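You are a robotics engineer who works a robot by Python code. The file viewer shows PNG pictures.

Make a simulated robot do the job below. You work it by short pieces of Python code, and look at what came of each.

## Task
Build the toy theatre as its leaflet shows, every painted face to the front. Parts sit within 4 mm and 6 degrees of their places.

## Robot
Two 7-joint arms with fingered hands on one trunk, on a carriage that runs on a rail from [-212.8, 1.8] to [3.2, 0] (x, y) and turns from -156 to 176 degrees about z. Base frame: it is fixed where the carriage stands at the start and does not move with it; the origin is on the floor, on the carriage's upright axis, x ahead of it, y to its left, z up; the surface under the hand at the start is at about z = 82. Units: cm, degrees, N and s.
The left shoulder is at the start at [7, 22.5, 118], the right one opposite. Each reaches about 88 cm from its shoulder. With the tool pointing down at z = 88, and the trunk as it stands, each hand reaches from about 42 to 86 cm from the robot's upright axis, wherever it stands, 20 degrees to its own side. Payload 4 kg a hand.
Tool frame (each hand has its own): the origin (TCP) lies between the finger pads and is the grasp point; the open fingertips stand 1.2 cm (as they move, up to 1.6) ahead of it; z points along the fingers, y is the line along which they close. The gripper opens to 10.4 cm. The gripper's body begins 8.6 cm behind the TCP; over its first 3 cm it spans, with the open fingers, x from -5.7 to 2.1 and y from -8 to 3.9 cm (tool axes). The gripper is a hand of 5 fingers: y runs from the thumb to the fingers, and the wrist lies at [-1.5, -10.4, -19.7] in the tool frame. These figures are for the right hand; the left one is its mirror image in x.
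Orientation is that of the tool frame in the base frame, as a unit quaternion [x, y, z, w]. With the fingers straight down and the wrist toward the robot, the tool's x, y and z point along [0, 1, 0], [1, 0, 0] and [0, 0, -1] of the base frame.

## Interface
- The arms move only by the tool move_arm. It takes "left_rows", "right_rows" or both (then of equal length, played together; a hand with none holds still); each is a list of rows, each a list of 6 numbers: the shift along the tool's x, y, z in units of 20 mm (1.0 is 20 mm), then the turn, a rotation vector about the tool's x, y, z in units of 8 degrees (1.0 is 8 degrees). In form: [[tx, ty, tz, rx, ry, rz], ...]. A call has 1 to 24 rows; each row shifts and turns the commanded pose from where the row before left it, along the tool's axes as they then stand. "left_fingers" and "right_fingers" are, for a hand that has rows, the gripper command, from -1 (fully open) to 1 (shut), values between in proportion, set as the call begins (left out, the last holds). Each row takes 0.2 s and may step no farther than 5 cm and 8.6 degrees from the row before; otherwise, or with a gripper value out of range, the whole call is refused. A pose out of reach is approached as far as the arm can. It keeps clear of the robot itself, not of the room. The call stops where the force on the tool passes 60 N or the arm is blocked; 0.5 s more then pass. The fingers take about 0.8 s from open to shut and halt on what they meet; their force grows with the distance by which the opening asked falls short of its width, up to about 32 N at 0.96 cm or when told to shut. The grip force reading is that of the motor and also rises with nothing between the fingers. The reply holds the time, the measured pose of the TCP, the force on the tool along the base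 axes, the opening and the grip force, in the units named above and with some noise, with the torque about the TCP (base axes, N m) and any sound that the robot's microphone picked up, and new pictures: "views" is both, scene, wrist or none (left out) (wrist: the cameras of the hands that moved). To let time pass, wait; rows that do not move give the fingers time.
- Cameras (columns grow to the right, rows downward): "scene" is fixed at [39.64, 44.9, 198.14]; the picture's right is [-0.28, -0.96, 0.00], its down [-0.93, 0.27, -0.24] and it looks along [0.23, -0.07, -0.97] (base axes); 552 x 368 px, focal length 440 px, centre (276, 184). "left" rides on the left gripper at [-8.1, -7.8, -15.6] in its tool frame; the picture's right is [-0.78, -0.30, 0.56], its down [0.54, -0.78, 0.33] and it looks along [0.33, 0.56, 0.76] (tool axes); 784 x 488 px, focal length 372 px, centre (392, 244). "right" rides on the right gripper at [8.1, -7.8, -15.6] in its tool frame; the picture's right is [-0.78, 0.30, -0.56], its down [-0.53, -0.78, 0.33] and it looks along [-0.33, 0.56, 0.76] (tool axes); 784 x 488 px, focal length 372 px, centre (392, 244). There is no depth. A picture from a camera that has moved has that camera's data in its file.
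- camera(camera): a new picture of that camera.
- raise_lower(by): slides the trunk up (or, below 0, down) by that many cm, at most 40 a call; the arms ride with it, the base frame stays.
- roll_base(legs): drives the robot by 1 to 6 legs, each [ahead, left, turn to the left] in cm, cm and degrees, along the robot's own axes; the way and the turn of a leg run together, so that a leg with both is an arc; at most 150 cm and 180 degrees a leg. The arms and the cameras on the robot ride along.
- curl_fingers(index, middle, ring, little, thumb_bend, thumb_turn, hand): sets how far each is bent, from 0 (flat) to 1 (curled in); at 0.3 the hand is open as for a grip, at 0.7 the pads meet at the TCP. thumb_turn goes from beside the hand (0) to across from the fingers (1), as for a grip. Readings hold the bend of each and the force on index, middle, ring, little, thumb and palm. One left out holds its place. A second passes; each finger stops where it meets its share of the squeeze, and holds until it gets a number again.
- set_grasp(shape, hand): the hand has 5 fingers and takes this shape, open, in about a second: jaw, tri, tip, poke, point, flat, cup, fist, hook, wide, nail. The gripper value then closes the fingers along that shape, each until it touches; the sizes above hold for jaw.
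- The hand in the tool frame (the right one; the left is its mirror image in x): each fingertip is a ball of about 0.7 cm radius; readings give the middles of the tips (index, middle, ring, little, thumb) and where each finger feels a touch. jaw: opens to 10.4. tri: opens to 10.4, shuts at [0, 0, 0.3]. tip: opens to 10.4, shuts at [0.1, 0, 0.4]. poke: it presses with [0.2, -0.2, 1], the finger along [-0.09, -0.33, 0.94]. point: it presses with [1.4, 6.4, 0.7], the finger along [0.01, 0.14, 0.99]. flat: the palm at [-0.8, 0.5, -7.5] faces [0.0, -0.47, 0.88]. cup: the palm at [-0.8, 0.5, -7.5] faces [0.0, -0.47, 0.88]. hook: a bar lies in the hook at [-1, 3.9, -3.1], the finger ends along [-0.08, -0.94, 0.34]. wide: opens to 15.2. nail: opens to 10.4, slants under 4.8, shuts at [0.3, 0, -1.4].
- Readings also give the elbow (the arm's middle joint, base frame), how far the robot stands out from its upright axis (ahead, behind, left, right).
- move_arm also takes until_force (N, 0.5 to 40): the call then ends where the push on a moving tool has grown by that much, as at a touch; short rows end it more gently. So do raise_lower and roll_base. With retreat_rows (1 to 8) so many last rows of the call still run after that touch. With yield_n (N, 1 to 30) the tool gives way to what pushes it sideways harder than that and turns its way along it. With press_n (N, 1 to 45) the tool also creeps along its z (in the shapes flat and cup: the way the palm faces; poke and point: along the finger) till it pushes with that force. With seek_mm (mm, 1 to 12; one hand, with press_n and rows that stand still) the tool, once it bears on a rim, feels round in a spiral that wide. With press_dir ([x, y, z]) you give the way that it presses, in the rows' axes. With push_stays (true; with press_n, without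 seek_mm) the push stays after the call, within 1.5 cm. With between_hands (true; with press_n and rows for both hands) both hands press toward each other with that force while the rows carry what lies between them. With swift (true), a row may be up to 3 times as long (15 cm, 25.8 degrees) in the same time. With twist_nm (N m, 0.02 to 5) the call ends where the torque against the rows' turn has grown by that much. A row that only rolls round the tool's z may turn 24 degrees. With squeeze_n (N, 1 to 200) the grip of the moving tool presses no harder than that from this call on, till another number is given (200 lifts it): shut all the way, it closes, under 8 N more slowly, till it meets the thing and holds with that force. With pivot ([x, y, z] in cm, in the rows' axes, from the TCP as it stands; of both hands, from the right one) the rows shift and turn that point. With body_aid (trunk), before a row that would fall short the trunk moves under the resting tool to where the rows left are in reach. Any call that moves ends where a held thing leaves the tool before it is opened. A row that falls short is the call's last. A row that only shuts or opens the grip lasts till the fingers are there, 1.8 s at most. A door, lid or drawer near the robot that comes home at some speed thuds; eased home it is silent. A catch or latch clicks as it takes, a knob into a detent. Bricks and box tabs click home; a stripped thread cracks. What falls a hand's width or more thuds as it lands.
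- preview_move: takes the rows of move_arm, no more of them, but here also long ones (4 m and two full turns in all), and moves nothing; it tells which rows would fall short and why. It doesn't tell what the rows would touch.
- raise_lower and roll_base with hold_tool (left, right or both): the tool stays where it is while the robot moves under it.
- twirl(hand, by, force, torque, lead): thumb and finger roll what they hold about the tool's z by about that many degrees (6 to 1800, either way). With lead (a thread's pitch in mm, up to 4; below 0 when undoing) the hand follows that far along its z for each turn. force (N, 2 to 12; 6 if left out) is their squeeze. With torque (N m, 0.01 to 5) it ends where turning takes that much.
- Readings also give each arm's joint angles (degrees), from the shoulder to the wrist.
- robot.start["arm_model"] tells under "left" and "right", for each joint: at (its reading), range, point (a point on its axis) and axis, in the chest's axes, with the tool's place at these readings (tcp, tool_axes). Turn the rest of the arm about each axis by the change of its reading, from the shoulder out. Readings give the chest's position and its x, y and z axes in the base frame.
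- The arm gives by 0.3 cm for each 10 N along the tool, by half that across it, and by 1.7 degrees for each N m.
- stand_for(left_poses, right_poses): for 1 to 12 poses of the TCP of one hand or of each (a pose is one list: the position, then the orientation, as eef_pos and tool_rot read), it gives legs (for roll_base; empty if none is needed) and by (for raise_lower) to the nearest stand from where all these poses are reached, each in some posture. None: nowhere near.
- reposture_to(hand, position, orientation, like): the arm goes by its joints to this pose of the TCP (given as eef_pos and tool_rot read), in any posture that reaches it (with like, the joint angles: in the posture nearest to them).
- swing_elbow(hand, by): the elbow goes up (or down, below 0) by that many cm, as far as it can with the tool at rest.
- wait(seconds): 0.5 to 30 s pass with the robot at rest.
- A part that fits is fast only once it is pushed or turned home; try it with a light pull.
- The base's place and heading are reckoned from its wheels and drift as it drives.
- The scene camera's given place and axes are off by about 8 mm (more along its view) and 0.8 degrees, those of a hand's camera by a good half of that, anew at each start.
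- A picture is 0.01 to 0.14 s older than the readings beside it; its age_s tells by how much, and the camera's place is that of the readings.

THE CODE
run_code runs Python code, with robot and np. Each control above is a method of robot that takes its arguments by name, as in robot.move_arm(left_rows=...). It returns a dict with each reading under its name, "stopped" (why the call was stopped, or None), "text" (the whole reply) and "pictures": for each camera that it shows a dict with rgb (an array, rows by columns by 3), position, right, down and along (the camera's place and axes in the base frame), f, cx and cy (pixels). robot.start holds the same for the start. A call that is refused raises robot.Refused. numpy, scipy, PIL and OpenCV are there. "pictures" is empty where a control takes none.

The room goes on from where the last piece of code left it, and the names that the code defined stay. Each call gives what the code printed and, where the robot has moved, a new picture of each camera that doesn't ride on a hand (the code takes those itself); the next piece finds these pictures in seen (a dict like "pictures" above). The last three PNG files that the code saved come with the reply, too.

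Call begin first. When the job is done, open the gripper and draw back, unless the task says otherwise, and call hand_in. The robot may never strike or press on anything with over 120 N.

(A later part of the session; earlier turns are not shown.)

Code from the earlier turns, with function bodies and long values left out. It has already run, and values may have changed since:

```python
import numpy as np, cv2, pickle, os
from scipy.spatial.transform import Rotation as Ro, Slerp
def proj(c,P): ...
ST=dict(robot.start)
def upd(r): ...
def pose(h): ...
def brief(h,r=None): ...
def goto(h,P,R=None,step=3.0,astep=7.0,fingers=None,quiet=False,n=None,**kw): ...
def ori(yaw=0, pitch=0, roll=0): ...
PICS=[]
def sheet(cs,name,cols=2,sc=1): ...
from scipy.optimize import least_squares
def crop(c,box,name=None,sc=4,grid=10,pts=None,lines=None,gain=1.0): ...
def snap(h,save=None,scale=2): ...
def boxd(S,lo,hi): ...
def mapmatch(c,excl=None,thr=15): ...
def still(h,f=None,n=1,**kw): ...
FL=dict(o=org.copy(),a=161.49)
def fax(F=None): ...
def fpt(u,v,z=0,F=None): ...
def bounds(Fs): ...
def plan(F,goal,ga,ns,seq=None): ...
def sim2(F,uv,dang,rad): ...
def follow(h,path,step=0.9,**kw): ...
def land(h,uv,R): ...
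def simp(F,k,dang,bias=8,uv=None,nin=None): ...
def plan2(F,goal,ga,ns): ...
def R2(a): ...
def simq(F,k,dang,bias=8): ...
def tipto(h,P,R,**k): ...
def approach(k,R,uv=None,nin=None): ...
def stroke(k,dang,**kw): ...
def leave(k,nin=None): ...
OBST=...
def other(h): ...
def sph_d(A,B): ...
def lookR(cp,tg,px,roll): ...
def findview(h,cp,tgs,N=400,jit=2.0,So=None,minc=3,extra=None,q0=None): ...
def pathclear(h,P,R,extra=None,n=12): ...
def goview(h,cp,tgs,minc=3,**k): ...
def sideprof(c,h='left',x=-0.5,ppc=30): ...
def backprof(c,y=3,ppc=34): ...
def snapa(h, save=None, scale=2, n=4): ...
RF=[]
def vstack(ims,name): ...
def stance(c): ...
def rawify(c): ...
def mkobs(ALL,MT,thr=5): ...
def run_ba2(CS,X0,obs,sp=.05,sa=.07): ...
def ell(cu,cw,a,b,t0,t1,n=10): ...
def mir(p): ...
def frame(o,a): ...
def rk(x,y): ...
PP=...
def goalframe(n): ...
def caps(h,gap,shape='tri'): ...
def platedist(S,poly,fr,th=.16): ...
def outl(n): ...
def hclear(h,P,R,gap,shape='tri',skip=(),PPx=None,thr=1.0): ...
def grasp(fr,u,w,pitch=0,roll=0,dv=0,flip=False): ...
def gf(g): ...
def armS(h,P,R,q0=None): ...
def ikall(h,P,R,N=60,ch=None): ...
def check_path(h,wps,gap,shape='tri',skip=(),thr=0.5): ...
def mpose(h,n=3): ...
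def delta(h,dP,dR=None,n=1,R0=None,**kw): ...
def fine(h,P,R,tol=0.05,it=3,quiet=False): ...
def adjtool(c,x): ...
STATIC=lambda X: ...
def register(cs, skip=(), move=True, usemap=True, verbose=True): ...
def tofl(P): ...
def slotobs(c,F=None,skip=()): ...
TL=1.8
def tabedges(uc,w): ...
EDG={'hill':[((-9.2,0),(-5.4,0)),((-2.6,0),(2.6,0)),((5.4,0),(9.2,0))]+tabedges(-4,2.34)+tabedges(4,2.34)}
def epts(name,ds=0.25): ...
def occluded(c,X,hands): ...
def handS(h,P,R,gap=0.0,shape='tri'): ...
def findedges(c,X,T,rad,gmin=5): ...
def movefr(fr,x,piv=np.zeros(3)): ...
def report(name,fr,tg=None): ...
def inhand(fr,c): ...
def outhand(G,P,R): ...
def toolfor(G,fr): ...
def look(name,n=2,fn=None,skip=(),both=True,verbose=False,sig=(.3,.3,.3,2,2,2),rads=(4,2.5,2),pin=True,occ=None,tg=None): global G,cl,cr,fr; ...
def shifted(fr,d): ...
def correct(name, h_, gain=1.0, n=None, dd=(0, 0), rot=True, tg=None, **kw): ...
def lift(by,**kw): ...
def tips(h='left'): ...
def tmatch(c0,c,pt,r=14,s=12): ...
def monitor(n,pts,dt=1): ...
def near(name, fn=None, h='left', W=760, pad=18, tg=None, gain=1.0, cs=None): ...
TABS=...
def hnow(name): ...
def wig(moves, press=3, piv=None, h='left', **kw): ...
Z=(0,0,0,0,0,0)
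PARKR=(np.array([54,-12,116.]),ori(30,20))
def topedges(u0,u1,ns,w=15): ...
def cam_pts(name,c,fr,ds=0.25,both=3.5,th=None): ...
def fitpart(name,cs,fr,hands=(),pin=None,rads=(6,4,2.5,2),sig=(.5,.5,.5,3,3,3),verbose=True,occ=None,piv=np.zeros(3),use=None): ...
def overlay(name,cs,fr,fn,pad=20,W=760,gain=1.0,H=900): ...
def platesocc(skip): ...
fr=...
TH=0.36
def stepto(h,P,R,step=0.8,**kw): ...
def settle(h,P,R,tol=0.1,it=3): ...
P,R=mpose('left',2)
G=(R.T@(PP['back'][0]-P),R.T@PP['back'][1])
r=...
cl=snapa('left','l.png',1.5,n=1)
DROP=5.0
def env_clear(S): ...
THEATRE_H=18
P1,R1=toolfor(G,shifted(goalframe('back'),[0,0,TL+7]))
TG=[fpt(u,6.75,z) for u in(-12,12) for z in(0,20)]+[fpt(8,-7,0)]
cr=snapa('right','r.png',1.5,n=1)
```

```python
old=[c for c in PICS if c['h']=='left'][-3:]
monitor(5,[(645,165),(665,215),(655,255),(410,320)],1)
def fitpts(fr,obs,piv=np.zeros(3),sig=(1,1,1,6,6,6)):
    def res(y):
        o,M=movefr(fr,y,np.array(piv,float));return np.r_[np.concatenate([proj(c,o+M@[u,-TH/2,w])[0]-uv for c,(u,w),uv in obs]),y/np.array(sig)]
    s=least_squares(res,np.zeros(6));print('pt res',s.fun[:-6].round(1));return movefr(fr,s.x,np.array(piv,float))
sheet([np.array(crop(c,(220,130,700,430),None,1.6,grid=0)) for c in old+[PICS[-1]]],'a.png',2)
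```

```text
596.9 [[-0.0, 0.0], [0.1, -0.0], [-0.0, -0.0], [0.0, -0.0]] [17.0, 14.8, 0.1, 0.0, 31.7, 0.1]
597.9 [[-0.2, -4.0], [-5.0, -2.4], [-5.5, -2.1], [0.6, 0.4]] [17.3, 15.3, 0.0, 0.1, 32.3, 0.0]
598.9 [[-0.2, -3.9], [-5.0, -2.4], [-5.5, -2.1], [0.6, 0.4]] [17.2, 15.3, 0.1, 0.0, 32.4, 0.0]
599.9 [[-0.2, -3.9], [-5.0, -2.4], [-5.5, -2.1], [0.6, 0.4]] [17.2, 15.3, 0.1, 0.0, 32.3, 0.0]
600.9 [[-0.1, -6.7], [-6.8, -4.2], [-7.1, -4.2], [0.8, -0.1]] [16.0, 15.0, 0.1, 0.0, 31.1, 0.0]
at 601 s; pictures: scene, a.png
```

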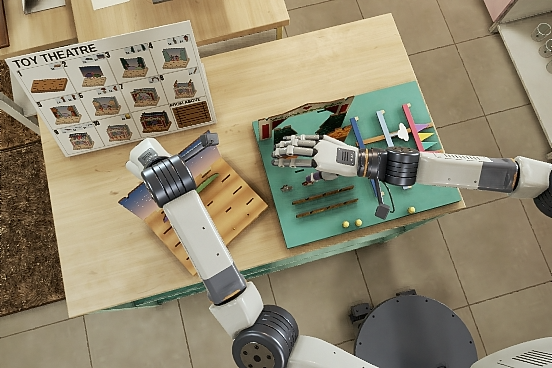

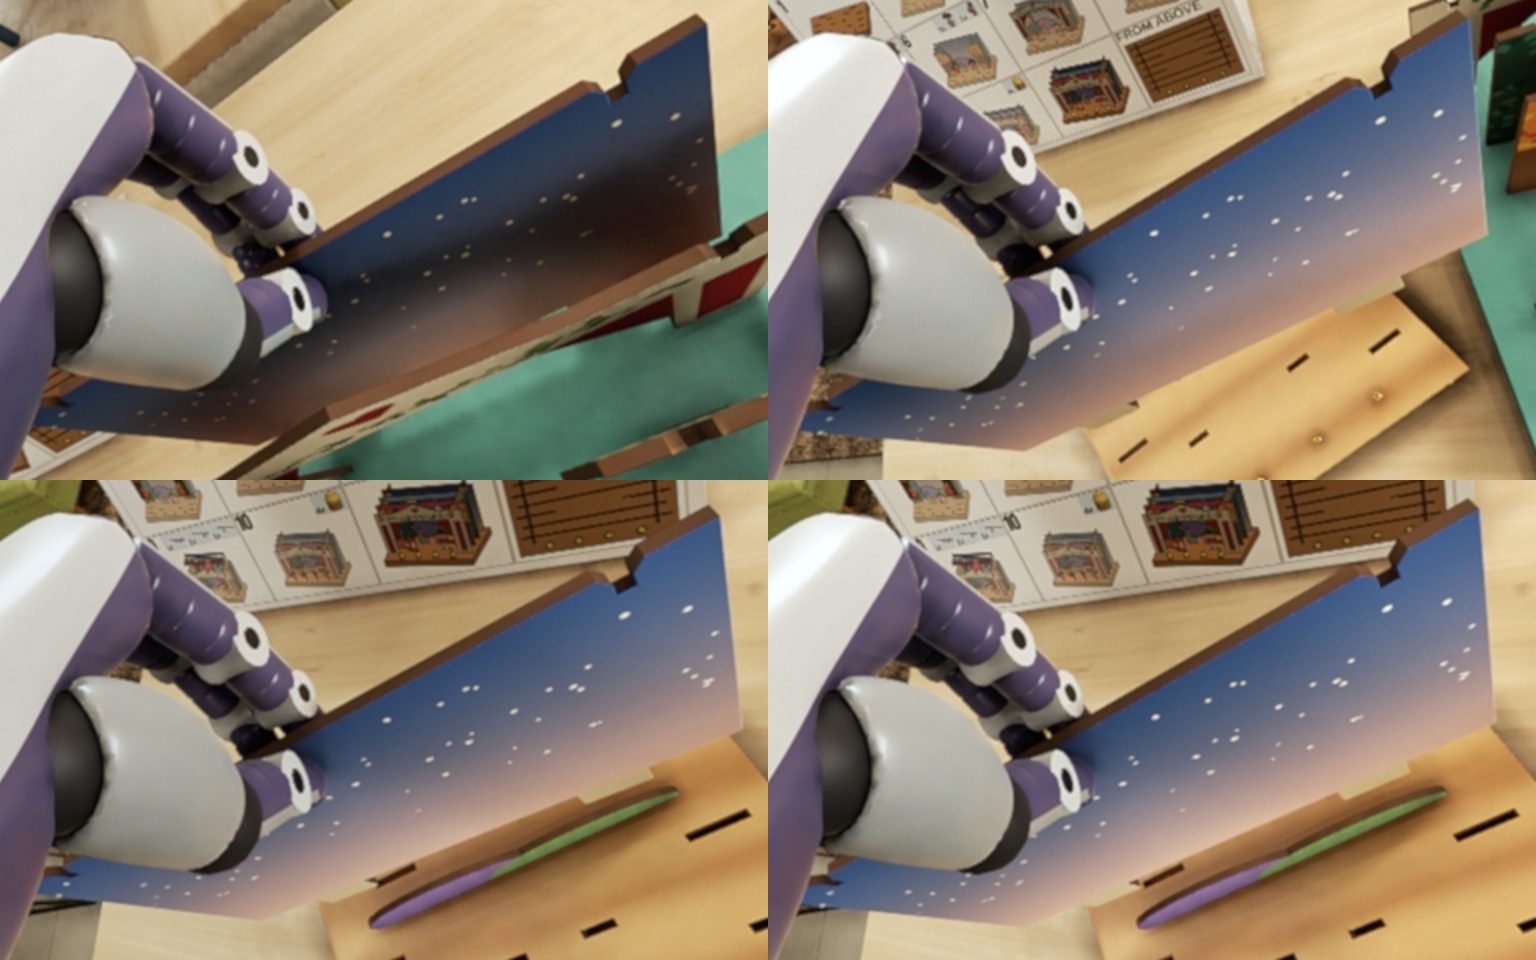

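```python
def coarse(name,cs,fr,pinch,hands=(),occ=None,rng_=(6,4,5),st=0.5,use=None):
    o,M=fr;pv=M.T@(pinch-o);gr=np.stack(np.meshgrid(*[np.arange(-r,r+.01,st) for r in rng_],indexing='ij'),-1).reshape(-1,3)
    Rs=Ro.from_rotvec(np.radians(gr)).as_matrix();S=np.zeros(len(gr))
    for c in cs:
        Pn,Tn,Id=cam_pts(name,c,fr,ds=0.6);X=o+Pn@M.T;g=~occluded(c,X,hands)
        if occ is not None:g&=~occ(c,X)
        if use is not None:g&=use(Pn)
        uv=proj(c,X);g&=(uv>3).all(1)&(uv<[781,485]).all(1)
        if not g.any():continue
        Pn=Pn[g];t=proj(c,X[g]+Tn[g]@M.T*.01)-uv[g];t/=np.linalg.norm(t,axis=1,keepdims=True);n=np.c_[-t[:,1],t[:,0]]
        im=cv2.GaussianBlur(c['rgb'].astype(np.float32),(0,0),1.2);gx=cv2.Sobel(im,-1,1,0)/8;gy=cv2.Sobel(im,-1,0,1)/8
        XX=pinch+np.einsum('ij,kjl,nl->kni',M,Rs,Pn-pv,optimize=True);q=proj(c,XX.reshape(-1,3)).reshape(len(gr),-1,2)
        x=np.clip(q[...,0].astype(int),0,783);y=np.clip(q[...,1].astype(int),0,487);a=gx[y,x];b=gy[y,x]
        gn=np.linalg.norm(a*n[None,:,0,None]+b*n[None,:,1,None],axis=-1);gt=np.linalg.norm(a*t[None,:,0,None]+b*t[None,:,1,None],axis=-1)
        S+=np.sqrt(np.clip(gn-gt,0,25)).sum(1)
    i=S.argmax();return movefr(fr,np.r_[0,0,0,gr[i]],pv)
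def look(name,n=1,fn=None,skip=(),both=True,verbose=False,rads=(3,2,2),crs=(4,3,4),tg=None,use=None,pin=True,sig=(.15,.1,.15,2,2,2),usemap=True):
    global G,cl,cr,fr
    cs=[]
    if n>0: upd(robot.wait(seconds=0.5))
    cl=snap('left');cs=[cl]
    if both: cr=snap('right');cs.append(cr)
    register(cs,skip,verbose=verbose,usemap=usemap)
    HH=[handS('left',cl['TP'],cl['TR'],0,ST['left_shape'])];pinch=cl['TP']+cl['TR']@[0,0,.35];occ=platesocc([name]);fr=outhand(G,cl['TP'],cl['TR'])
    if crs: fr=coarse(name,cs,fr,pinch,HH,occ,crs,use=use)
    fr=fitpart(name,cs,fr,HH,pin=pinch if pin else None,verbose=verbose,sig=sig,rads=rads,occ=occ,piv=fr[1].T@(pinch-fr[0]),use=use)
    G=inhand(fr,cl)
    if fn:overlay(name,cs,fr,fn)
    return report(name,fr,tg)
look('back',fn='a.png',verbose=True)
```

```text
reg: slots [6, 10] map [310, 19] rms [0.1, 0.12] floor d [ 0.    0.   -0.   -0.01] views [[0.0, 0.01, 0.08, -0.0, 0.03, 0.01], [0.01, 0.0, -0.04, -0.02, -0.04, -0.09]]
  left n 180 per edge {0: 0.6, 1: -0.2, 2: -0.0, 3: -0.1, 4: -0.1, 6: -0.1, 7: -0.1, 8: 0.2, 9: 0.4, 10: 1.0, 11: -0.9, 12: 0.1, 13: -0.1, 106: -0.1, 107: 0.1, 110: -0.5}
  right n 167 per edge {0: -0.1, 1: 0.1, 2: 0.1, 3: -0.6, 4: 0.0, 5: 0.5, 6: 0.3, 7: 0.5, 8: -0.4, 9: 0.2, 10: -0.1, 11: 0.1, 12: 1.2, 13: -0.2}
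back tab tip du,dv,h [-0.1  -1.46  7.09] tilt(u) roll(v) yaw [-5.4   0.38 -2.15]
at 601 s; pictures: scene, a.png
```

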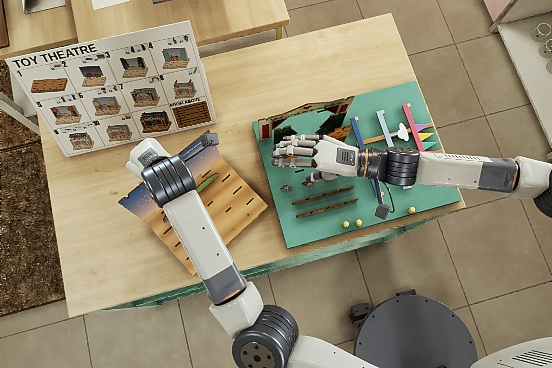

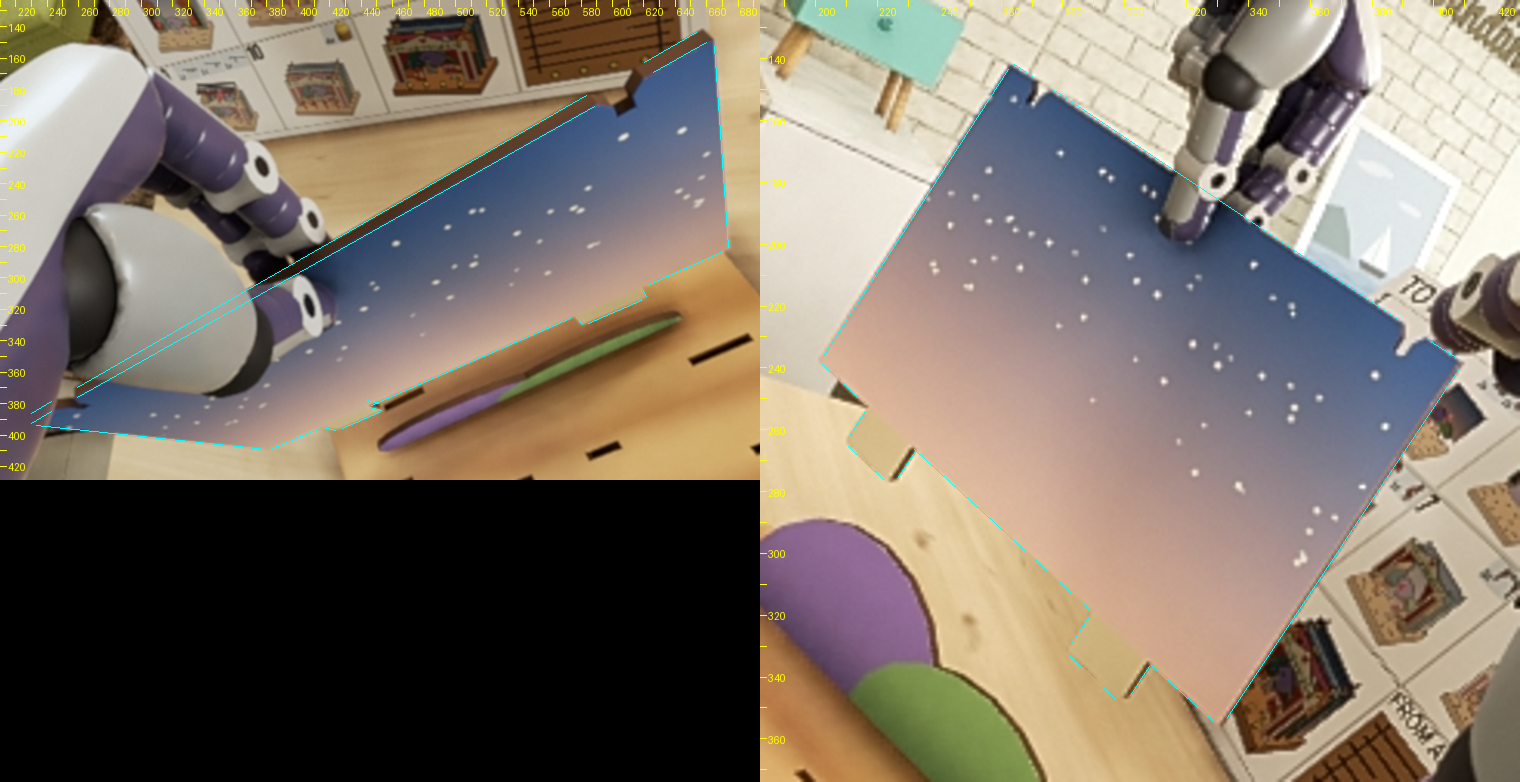

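```python
correct('back',7,n=6);look('back')
correct('back',3,n=8);look('back')
correct('back',1.0,n=5,dd=(0,0));look('back',fn='a.png',use=lambda P:P[:,2]>-1.0)
near('back','b.png',cs=[cl,cr]);
```

```text
back tab tip du,dv,h [ 0.09 -0.07  7.06] tilt(u) roll(v) yaw [-0.37 -0.18  0.08]
back tab tip du,dv,h [-0.2  -0.09  3.09] tilt(u) roll(v) yaw [-0.05  0.17  0.09]
back tab tip du,dv,h [0.19 0.05 0.99] tilt(u) roll(v) yaw [ 0.17 -0.55 -0.91]
at 608 s; pictures: scene, a.png, b.png
```

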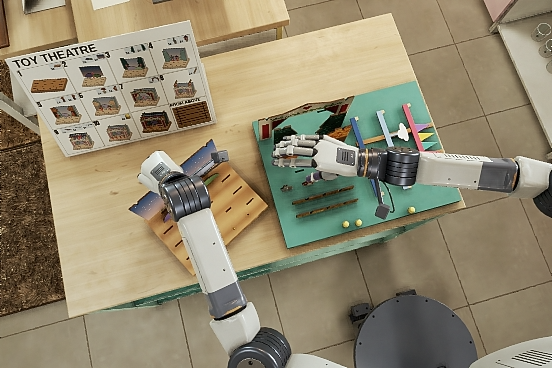

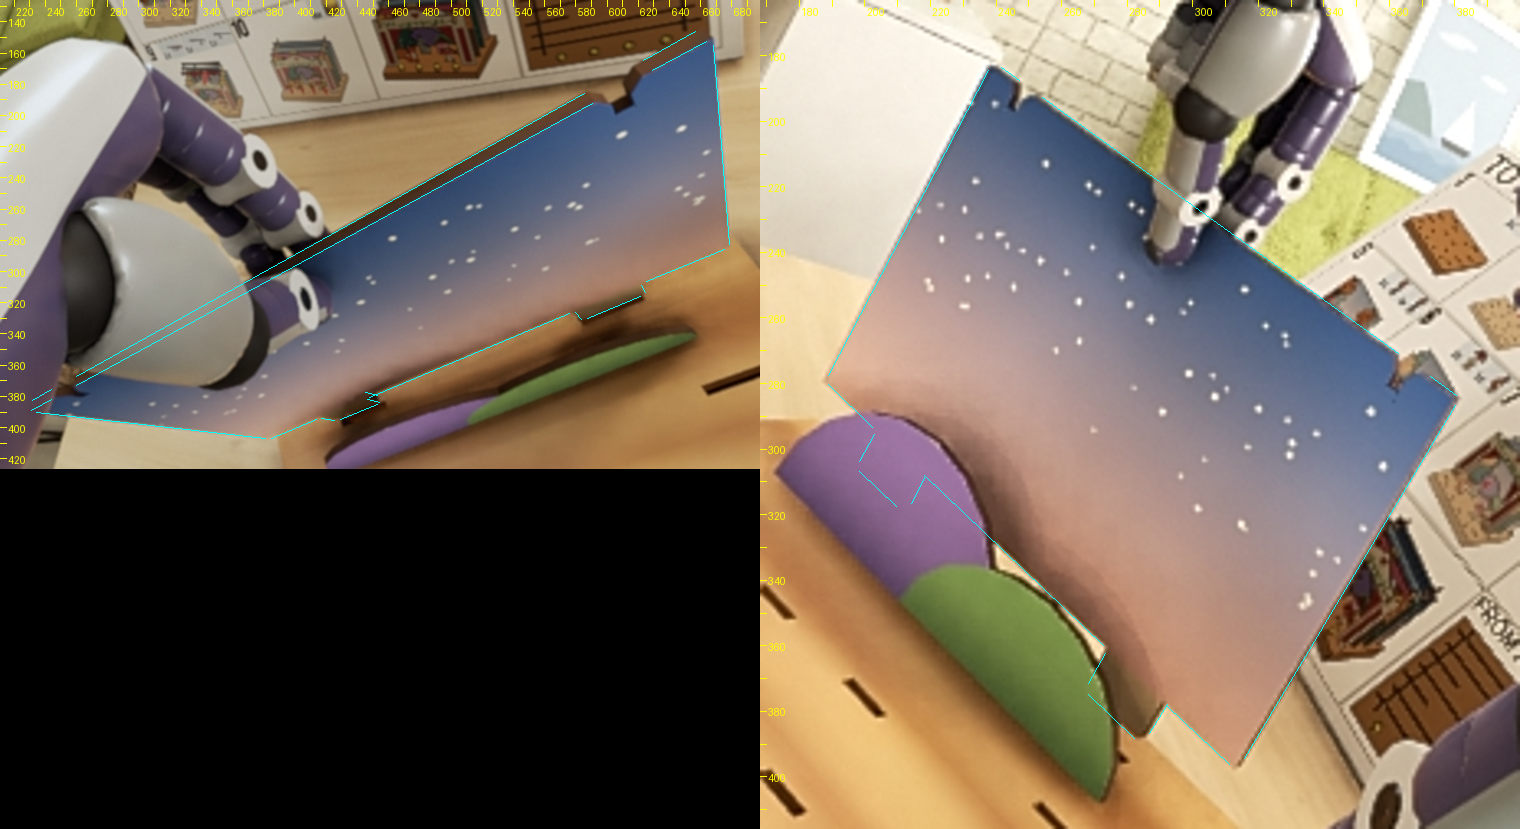

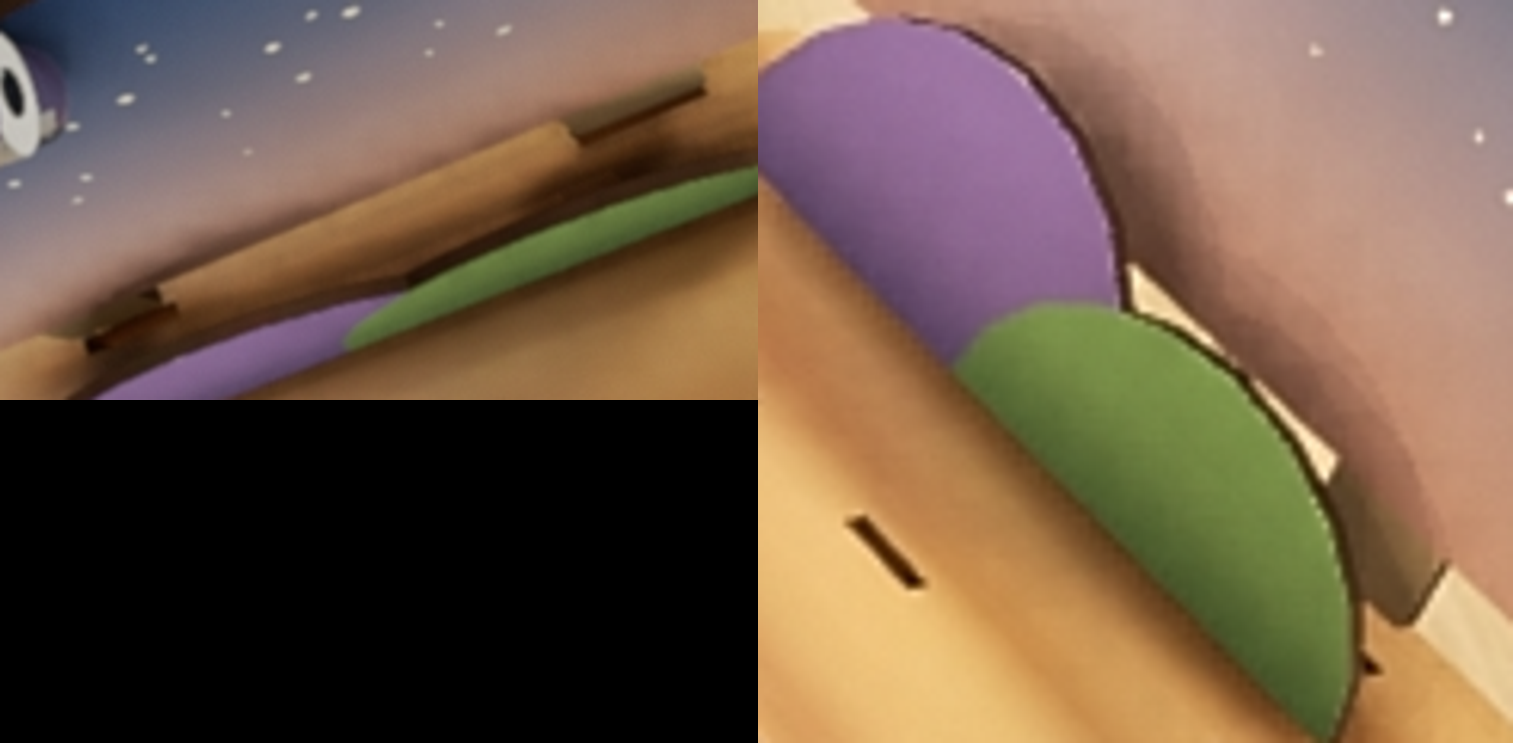

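```python
NEARUSE=lambda P:P[:,2]>-1.0
def tabs_at(name,fr=None):
    o,M=fr or globals()['fr'];go,gM=goalframe(name)
    return np.array([gM.T@(o+M@[u,0,-TL]-go)-[u,0,0] for u in TABS[name]])
for k in range(5):
    correct('back',0.45,gain=0.85,dd=(0,.22));b,a=look('back',use=NEARUSE,crs=(2,2,3))
    T=tabs_at('back')
    if abs(b[0])<.08 and T[:,1].min()>.08 and T[:,1].max()<.36 and abs(a[1])<.5:break
r=lift(-b[2]-0.15,until_force=1.5);brief('left')
look('back',use=NEARUSE,crs=(2,2,3));print(tabs_at('back'));near('back','b.png',cs=[cl],W=1400,gain=1.3);
```

```text
back tab tip du,dv,h [0.1  0.28 0.52] tilt(u) roll(v) yaw [ 0.08  0.15 -0.42]
back tab tip du,dv,h [-0.    0.21  0.48] tilt(u) roll(v) yaw [0.1  0.11 0.06]
left pos [ 71.29  59.89 100.11] F [0.6, -0.2, -1.0] M [0.03, -0.01, -0.02] gap 0.0 ff [16.9, 15.1, 0.1, 0.0, 32.0, 0.0] stop the force on the tool changed by as much as was asked; the commanded pose is now the measured one
back tab tip du,dv,h [-0.1   0.18 -0.02] tilt(u) roll(v) yaw [0.12 0.19 0.61]
[[-0.1   0.11  0.01]
 [-0.1   0.26 -0.04]]
at 612 s; pictures: scene, b.png
```

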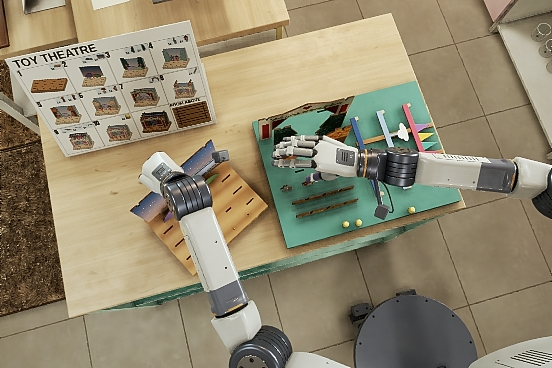

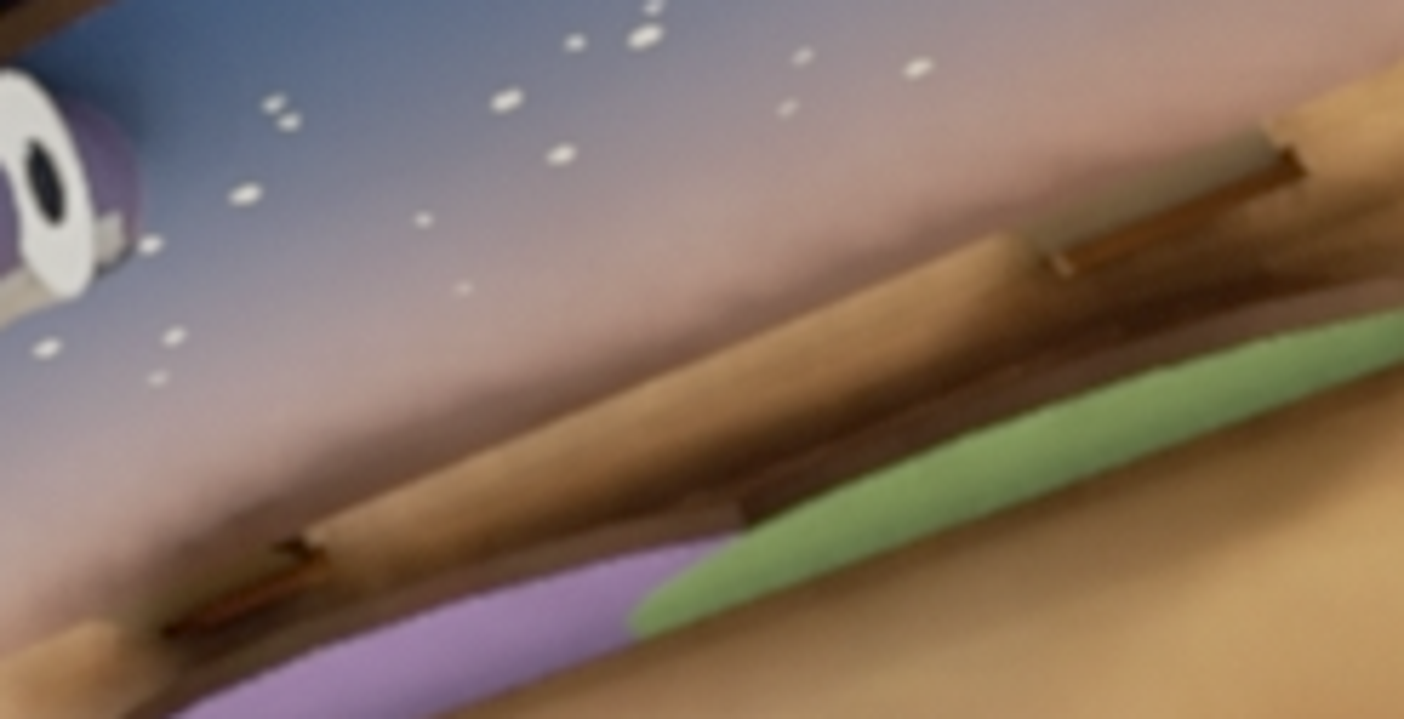

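```python
wig([(0.012,-.05,0,0,0,-.08)]*7+[Z]*3,1)
look('back',use=NEARUSE,crs=(3,2,3));print(tabs_at('back'));near('back','b.png',cs=[cl],W=1400,gain=1.3);
```

```text
moved [ 0.09 -0.34 -0.18] F [ 0.26  0.34 -0.68] M [ 0.03 -0.01  0.01] None
back tab tip du,dv,h [-0.01 -0.07 -0.14] tilt(u) roll(v) yaw [0.54 0.1  0.13]
[[-0.01 -0.09 -0.12]
 [-0.01 -0.06 -0.15]]
at 615 s; pictures: scene, b.png
```

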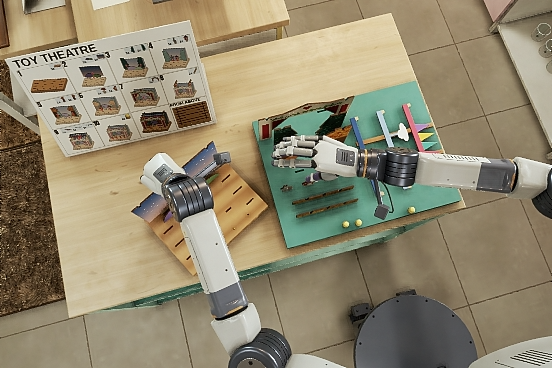

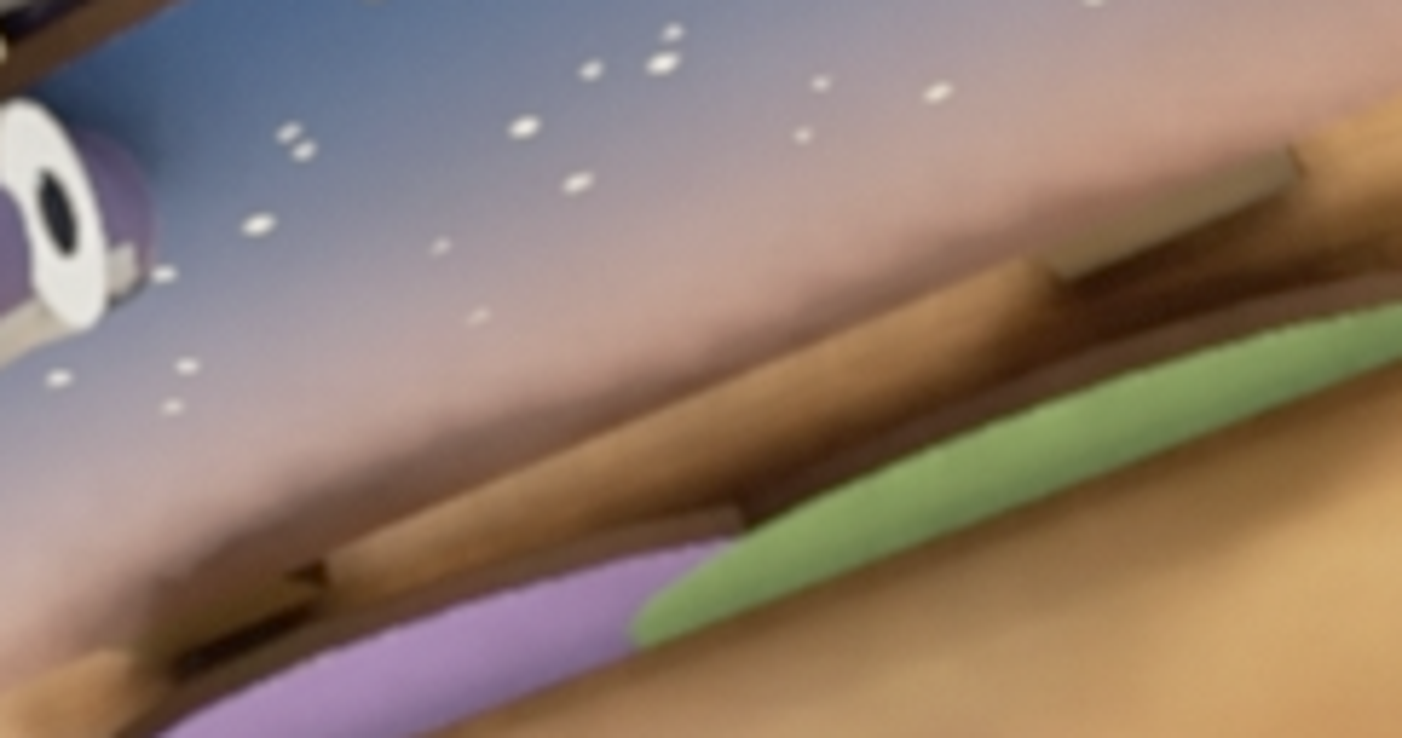

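```python
wig([(0,.02,0,0,0,0)]*4+[Z]*10,3);hnow('back')
wig([Z]*6,4);hnow('back')
look('back',use=lambda P:P[:,2]>-.01,crs=(2,2,2),fn='a.png');
```

```text
moved [ 0.04  0.03 -1.58] F [-0.15  0.15 -1.08] M [-0.03  0.01  0.  ] None
back tab tip du,dv,h [ 0.13 -0.   -1.78] tilt(u) roll(v) yaw [0.48 0.05 0.05]
moved [ 0.   -0.04 -0.01] F [-0.18 -0.17  2.42] M [-0.04 -0.06 -0.02] None
back tab tip du,dv,h [ 0.15  0.01 -1.79] tilt(u) roll(v) yaw [0.63 0.01 0.21]
back tab tip du,dv,h [ 0.01 -0.04 -1.77] tilt(u) roll(v) yaw [0.28 0.12 0.28]
at 620 s; pictures: scene, a.png
```

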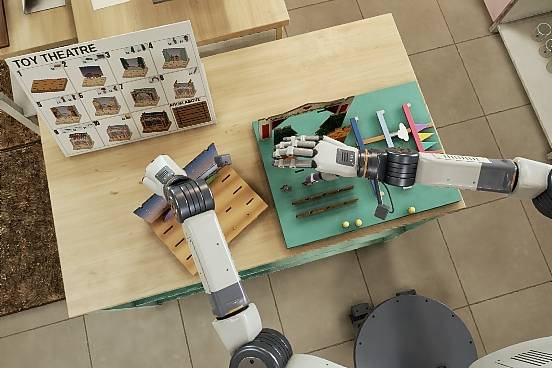

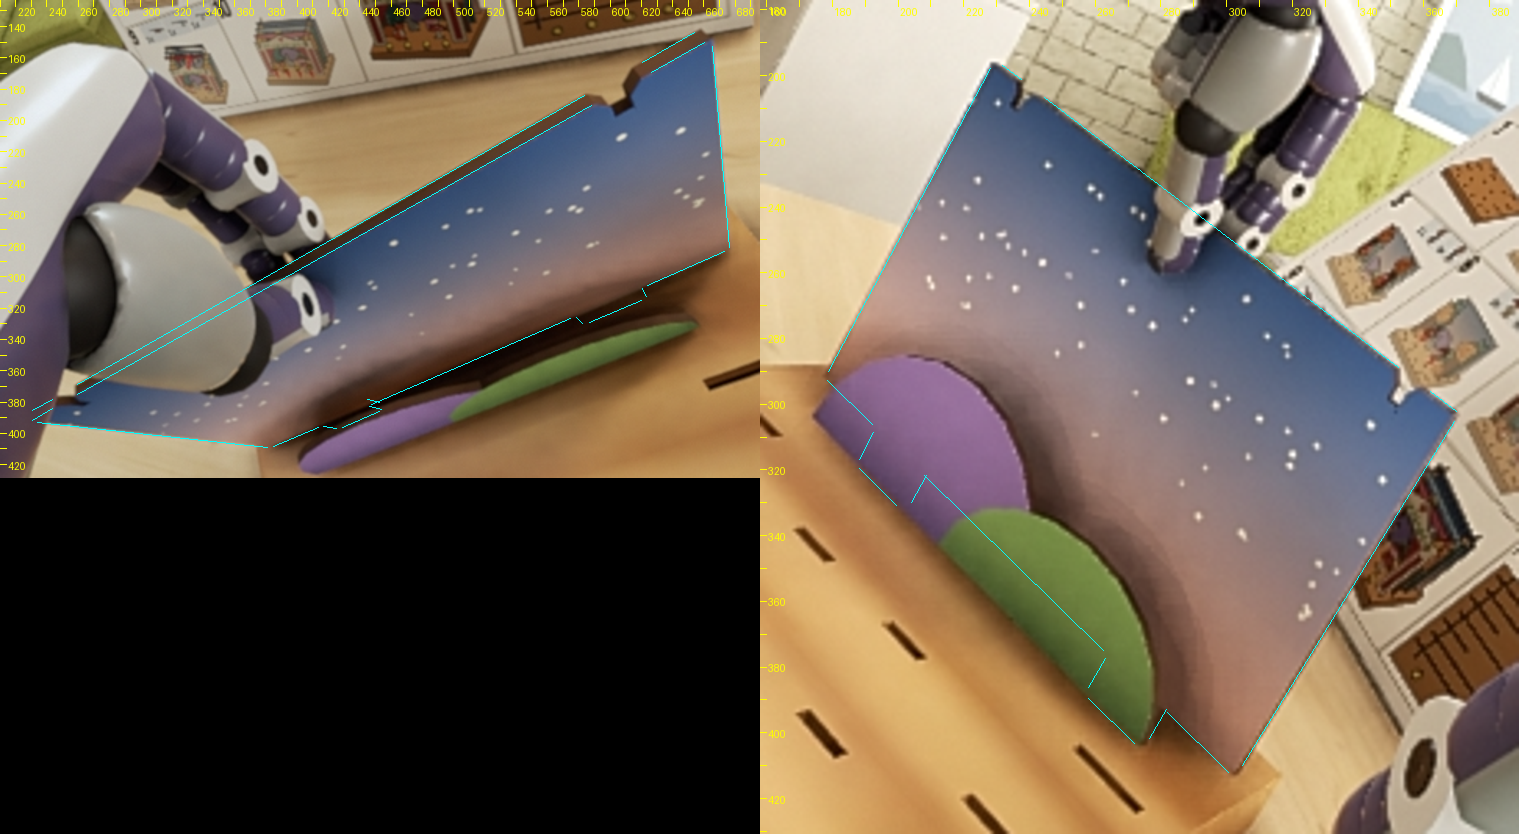

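```python
def release(name,gap=1.4,up=5):
    still('left',gf(gap),5);brief('left');PP[name]=goalframe(name)
    r=lift(up,until_force=3);brief('left')
release('back')
cl=snap('left');cr=snap('right','r.png',1.5);register([cl,cr])
fr=fitpart('back',[cl,cr],goalframe('back'),[handS('left',cl['TP'],cl['TR'],1.4)],sig=(.1,.05,.1,2,.5,.3),rads=(4,2,2),occ=platesocc(['back']),use=lambda P:P[:,2]>-.01,verbose=False);report('back',fr)
for n in('firL','firR'):
  for pitch in(0,4):
    P,R=grasp(PP[n],0,13.5,pitch);P2,R2=grasp(goalframe(n),0,13.5,4)
    print(n,pitch,hclear('left',P,R,1.1,skip=[n]),hclear('left',P2,R2,1.3,skip=[n]))
```

```text
left pos [70.96 59.67 98.2 ] F [0.2, 0.3, -0.6] M [0.01, -0.01, 0.01] gap 1.63 ff [0.0, 0.0, 0.1, 0.0, 0.0, 0.0] stop None
left pos [ 70.97  59.72 103.09] F [0.3, -0.4, 0.6] M [-0.01, -0.01, -0.02] gap 1.63 ff [0.0, 0.0, 0.1, 0.0, 0.0, 0.0] stop None
reg: slots [4, 8] map [302, 35] rms [0.08, 0.1] floor d [-0.02  0.01  0.   -0.01] views [[0.06, 0.0, 0.02, -0.02, -0.07, -0.07], [0.03, 0.04, 0.01, 0.03, -0.01, -0.13]]
back tab tip du,dv,h [ 0.01 -0.04 -1.76] tilt(u) roll(v) yaw [-0.03  0.14  0.17]
firL 0 {'arch': (-0.1, [1.0, 2.9, -1.4]), 'treeL': (0.62, [-0.2, -2.2, -1.6])} {'back': (0.74, [1.0, 3.2, -1.7])}
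firL 4 {'arch': (0.09, [1.0, 2.9, -1.4]), 'treeL': (0.45, [-0.2, -2.3, -2.0])} {'back': (0.74, [1.0, 3.2, -1.7])}
firR 0 {'arch': (-0.1, [1.0, 3.1, -1.7]), 'treeR': (0.62, [-0.2, -2.2, -1.6])} {'back': (0.74, [1.0, 3.2, -1.7])}
firR 4 {'arch': (0.09, [1.0, 2.9, -1.4]), 'treeR': (0.45, [-0.2, -2.3, -2.0])} {'back': (0.74, [1.0, 3.2, -1.7])}
at 625 s; pictures: scene, r.png
```

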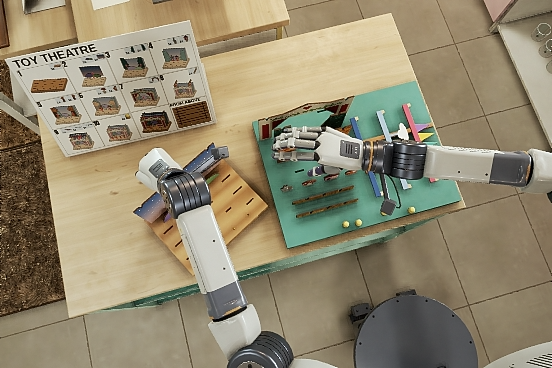

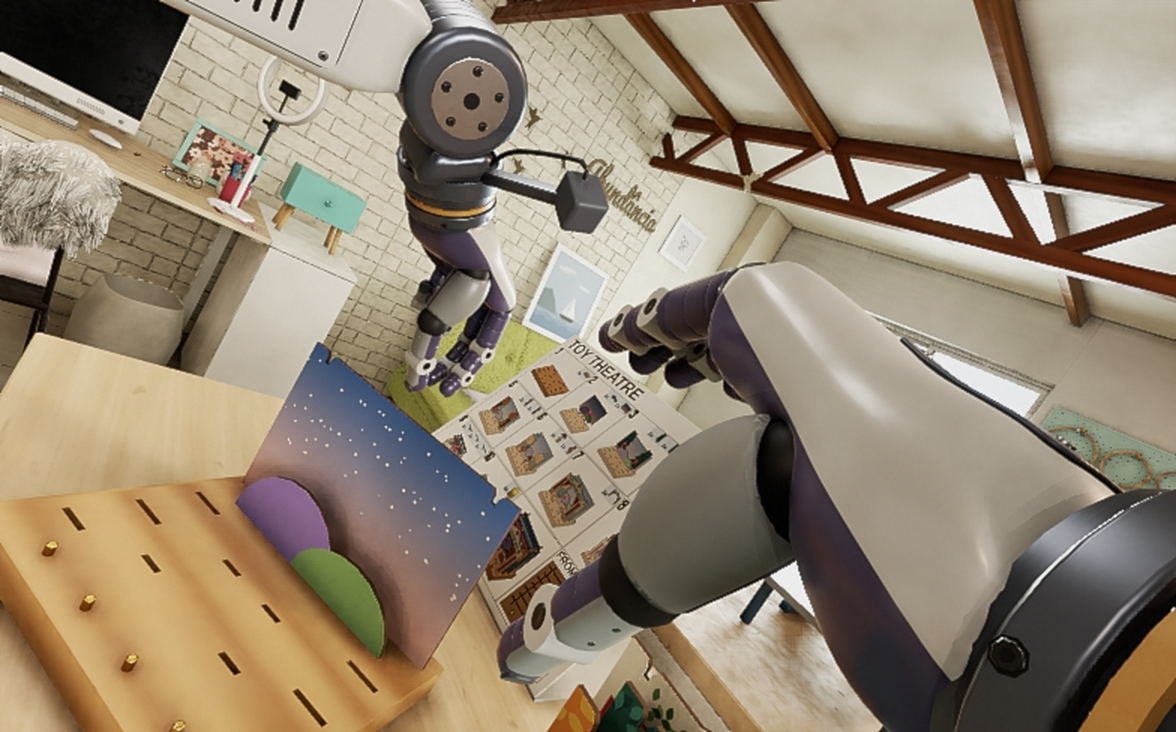

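```python
OBS2=pose('right');print(OBS2[0],ST['chest position'])
def parkR():
    goto('right',[58,14,117],ori(60,45),quiet=True);goto('right',*PARKR,quiet=True)
parkR()
goto('left',pose('left')[0]+[-3,-3,5])
Pg,Rg=grasp(PP['firL'],0,13.7,5,dv=-.12)
goto('left',Pg+[0,0,9],Rg);goto('left',Pg+[0,0,5],Rg)
cl=snapa('left','l.png',2,n=1)
def mapreg(c,verbose=True):
    X,uv=mapmatch(c,lambda X:~STATIC(X),thr=5)
    s=least_squares(lambda y:np.r_[(proj(adjtool(c,y),X)-uv).ravel()/max(.6,.08*np.sqrt(len(X))),y/[.06,.06,.06,.07,.07,.07]],np.zeros(6),loss='soft_l1',f_scale=2)
    c.update(adjtool(c,s.x))
    if verbose:print('mapreg',len(X),s.x)
mapreg(cl)
WT=topedges(-2.05,2.05,[0])
EDG['wtopL']=WT+[((-2.05,14.8),(-2.05,3)),((2.05,14),(2.05,14.8))];EDG['wtopR']=WT+[((2.05,3),(2.05,14.8)),((-2.05,14.8),(-2.05,14))]
EDG['archtop']=topedges(-12,-6,[-10])+topedges(6,12,[10])+[((5.8,15.08),(.2,17.42)),((-.2,17.42),(-5.8,15.08)),((-12,14.7),(-12,.3)),((12,.3),(12,14.7))]
HH=[handS('left',cl['TP'],cl['TR'],1.4)]
for n,e in(('firL','wtopL'),('firR','wtopR'),('treeL','wtopL'),('treeR','wtopR'),('arch','archtop')):
    f=fitpart(e,[cl]+RF[:3],PP[n],HH,sig=(.15,.1,.1,1,.3,.4),rads=(3,2,2),occ=platesocc([n]),verbose=False);print(n,f[0],f[0]+f[1]@[0,0,14],'was',PP[n][0],Ro.from_matrix(PP[n][1].T@f[1]).as_rotvec(degrees=True))
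    if n=='firL':overlay(e,[cl,RF[2]],f,'a.png')
    PP[n]=f
```

```text
[ 63.69  33.35 110.44] [3.09, 0.05, 124.91]
left at [ 67.89  56.67 108.12] err [-0.12 -0.06  0.07] aerr 0.3 F [-0.5, -0.1, -0.1] gap 1.66 stop None
left at [ 75.91  32.17 107.67] err [0.06 0.02 0.26] aerr 0.5 F [0.6, 0.7, 0.8] gap 1.66 stop None
left at [ 76.03  32.34 102.97] err [ 0.18  0.19 -0.44] aerr 0.6 F [0.2, -0.2, 0.2] gap 1.66 stop None
mapreg 9 [ 0.01  0.03 -0.03  0.03 -0.    0.01]
firL [75.94 32.19 84.21] [75.97 32.18 98.21] was [76.   32.15 84.36] [-0.14  0.02  0.24]
firR [75.98 18.15 84.16] [75.92 18.18 98.16] was [75.88 18.15 84.36] [ 0.23 -0.11  0.14]
treeL [72.29 32.24 84.19] [72.31 32.23 98.19] was [72.25 32.15 84.36] [-0.11  0.03  0.55]
treeR [72.26 18.11 84.2 ] [72.19 18.14 98.2 ] was [72.13 18.18 84.36] [ 0.3  -0.1  -0.09]
arch [79.46 25.14 84.35] [79.5  25.14 98.35] was [79.68 25.1  84.36] [-0.17  0.01 -0.03]
at 635 s; pictures: scene, l.png, a.png
```

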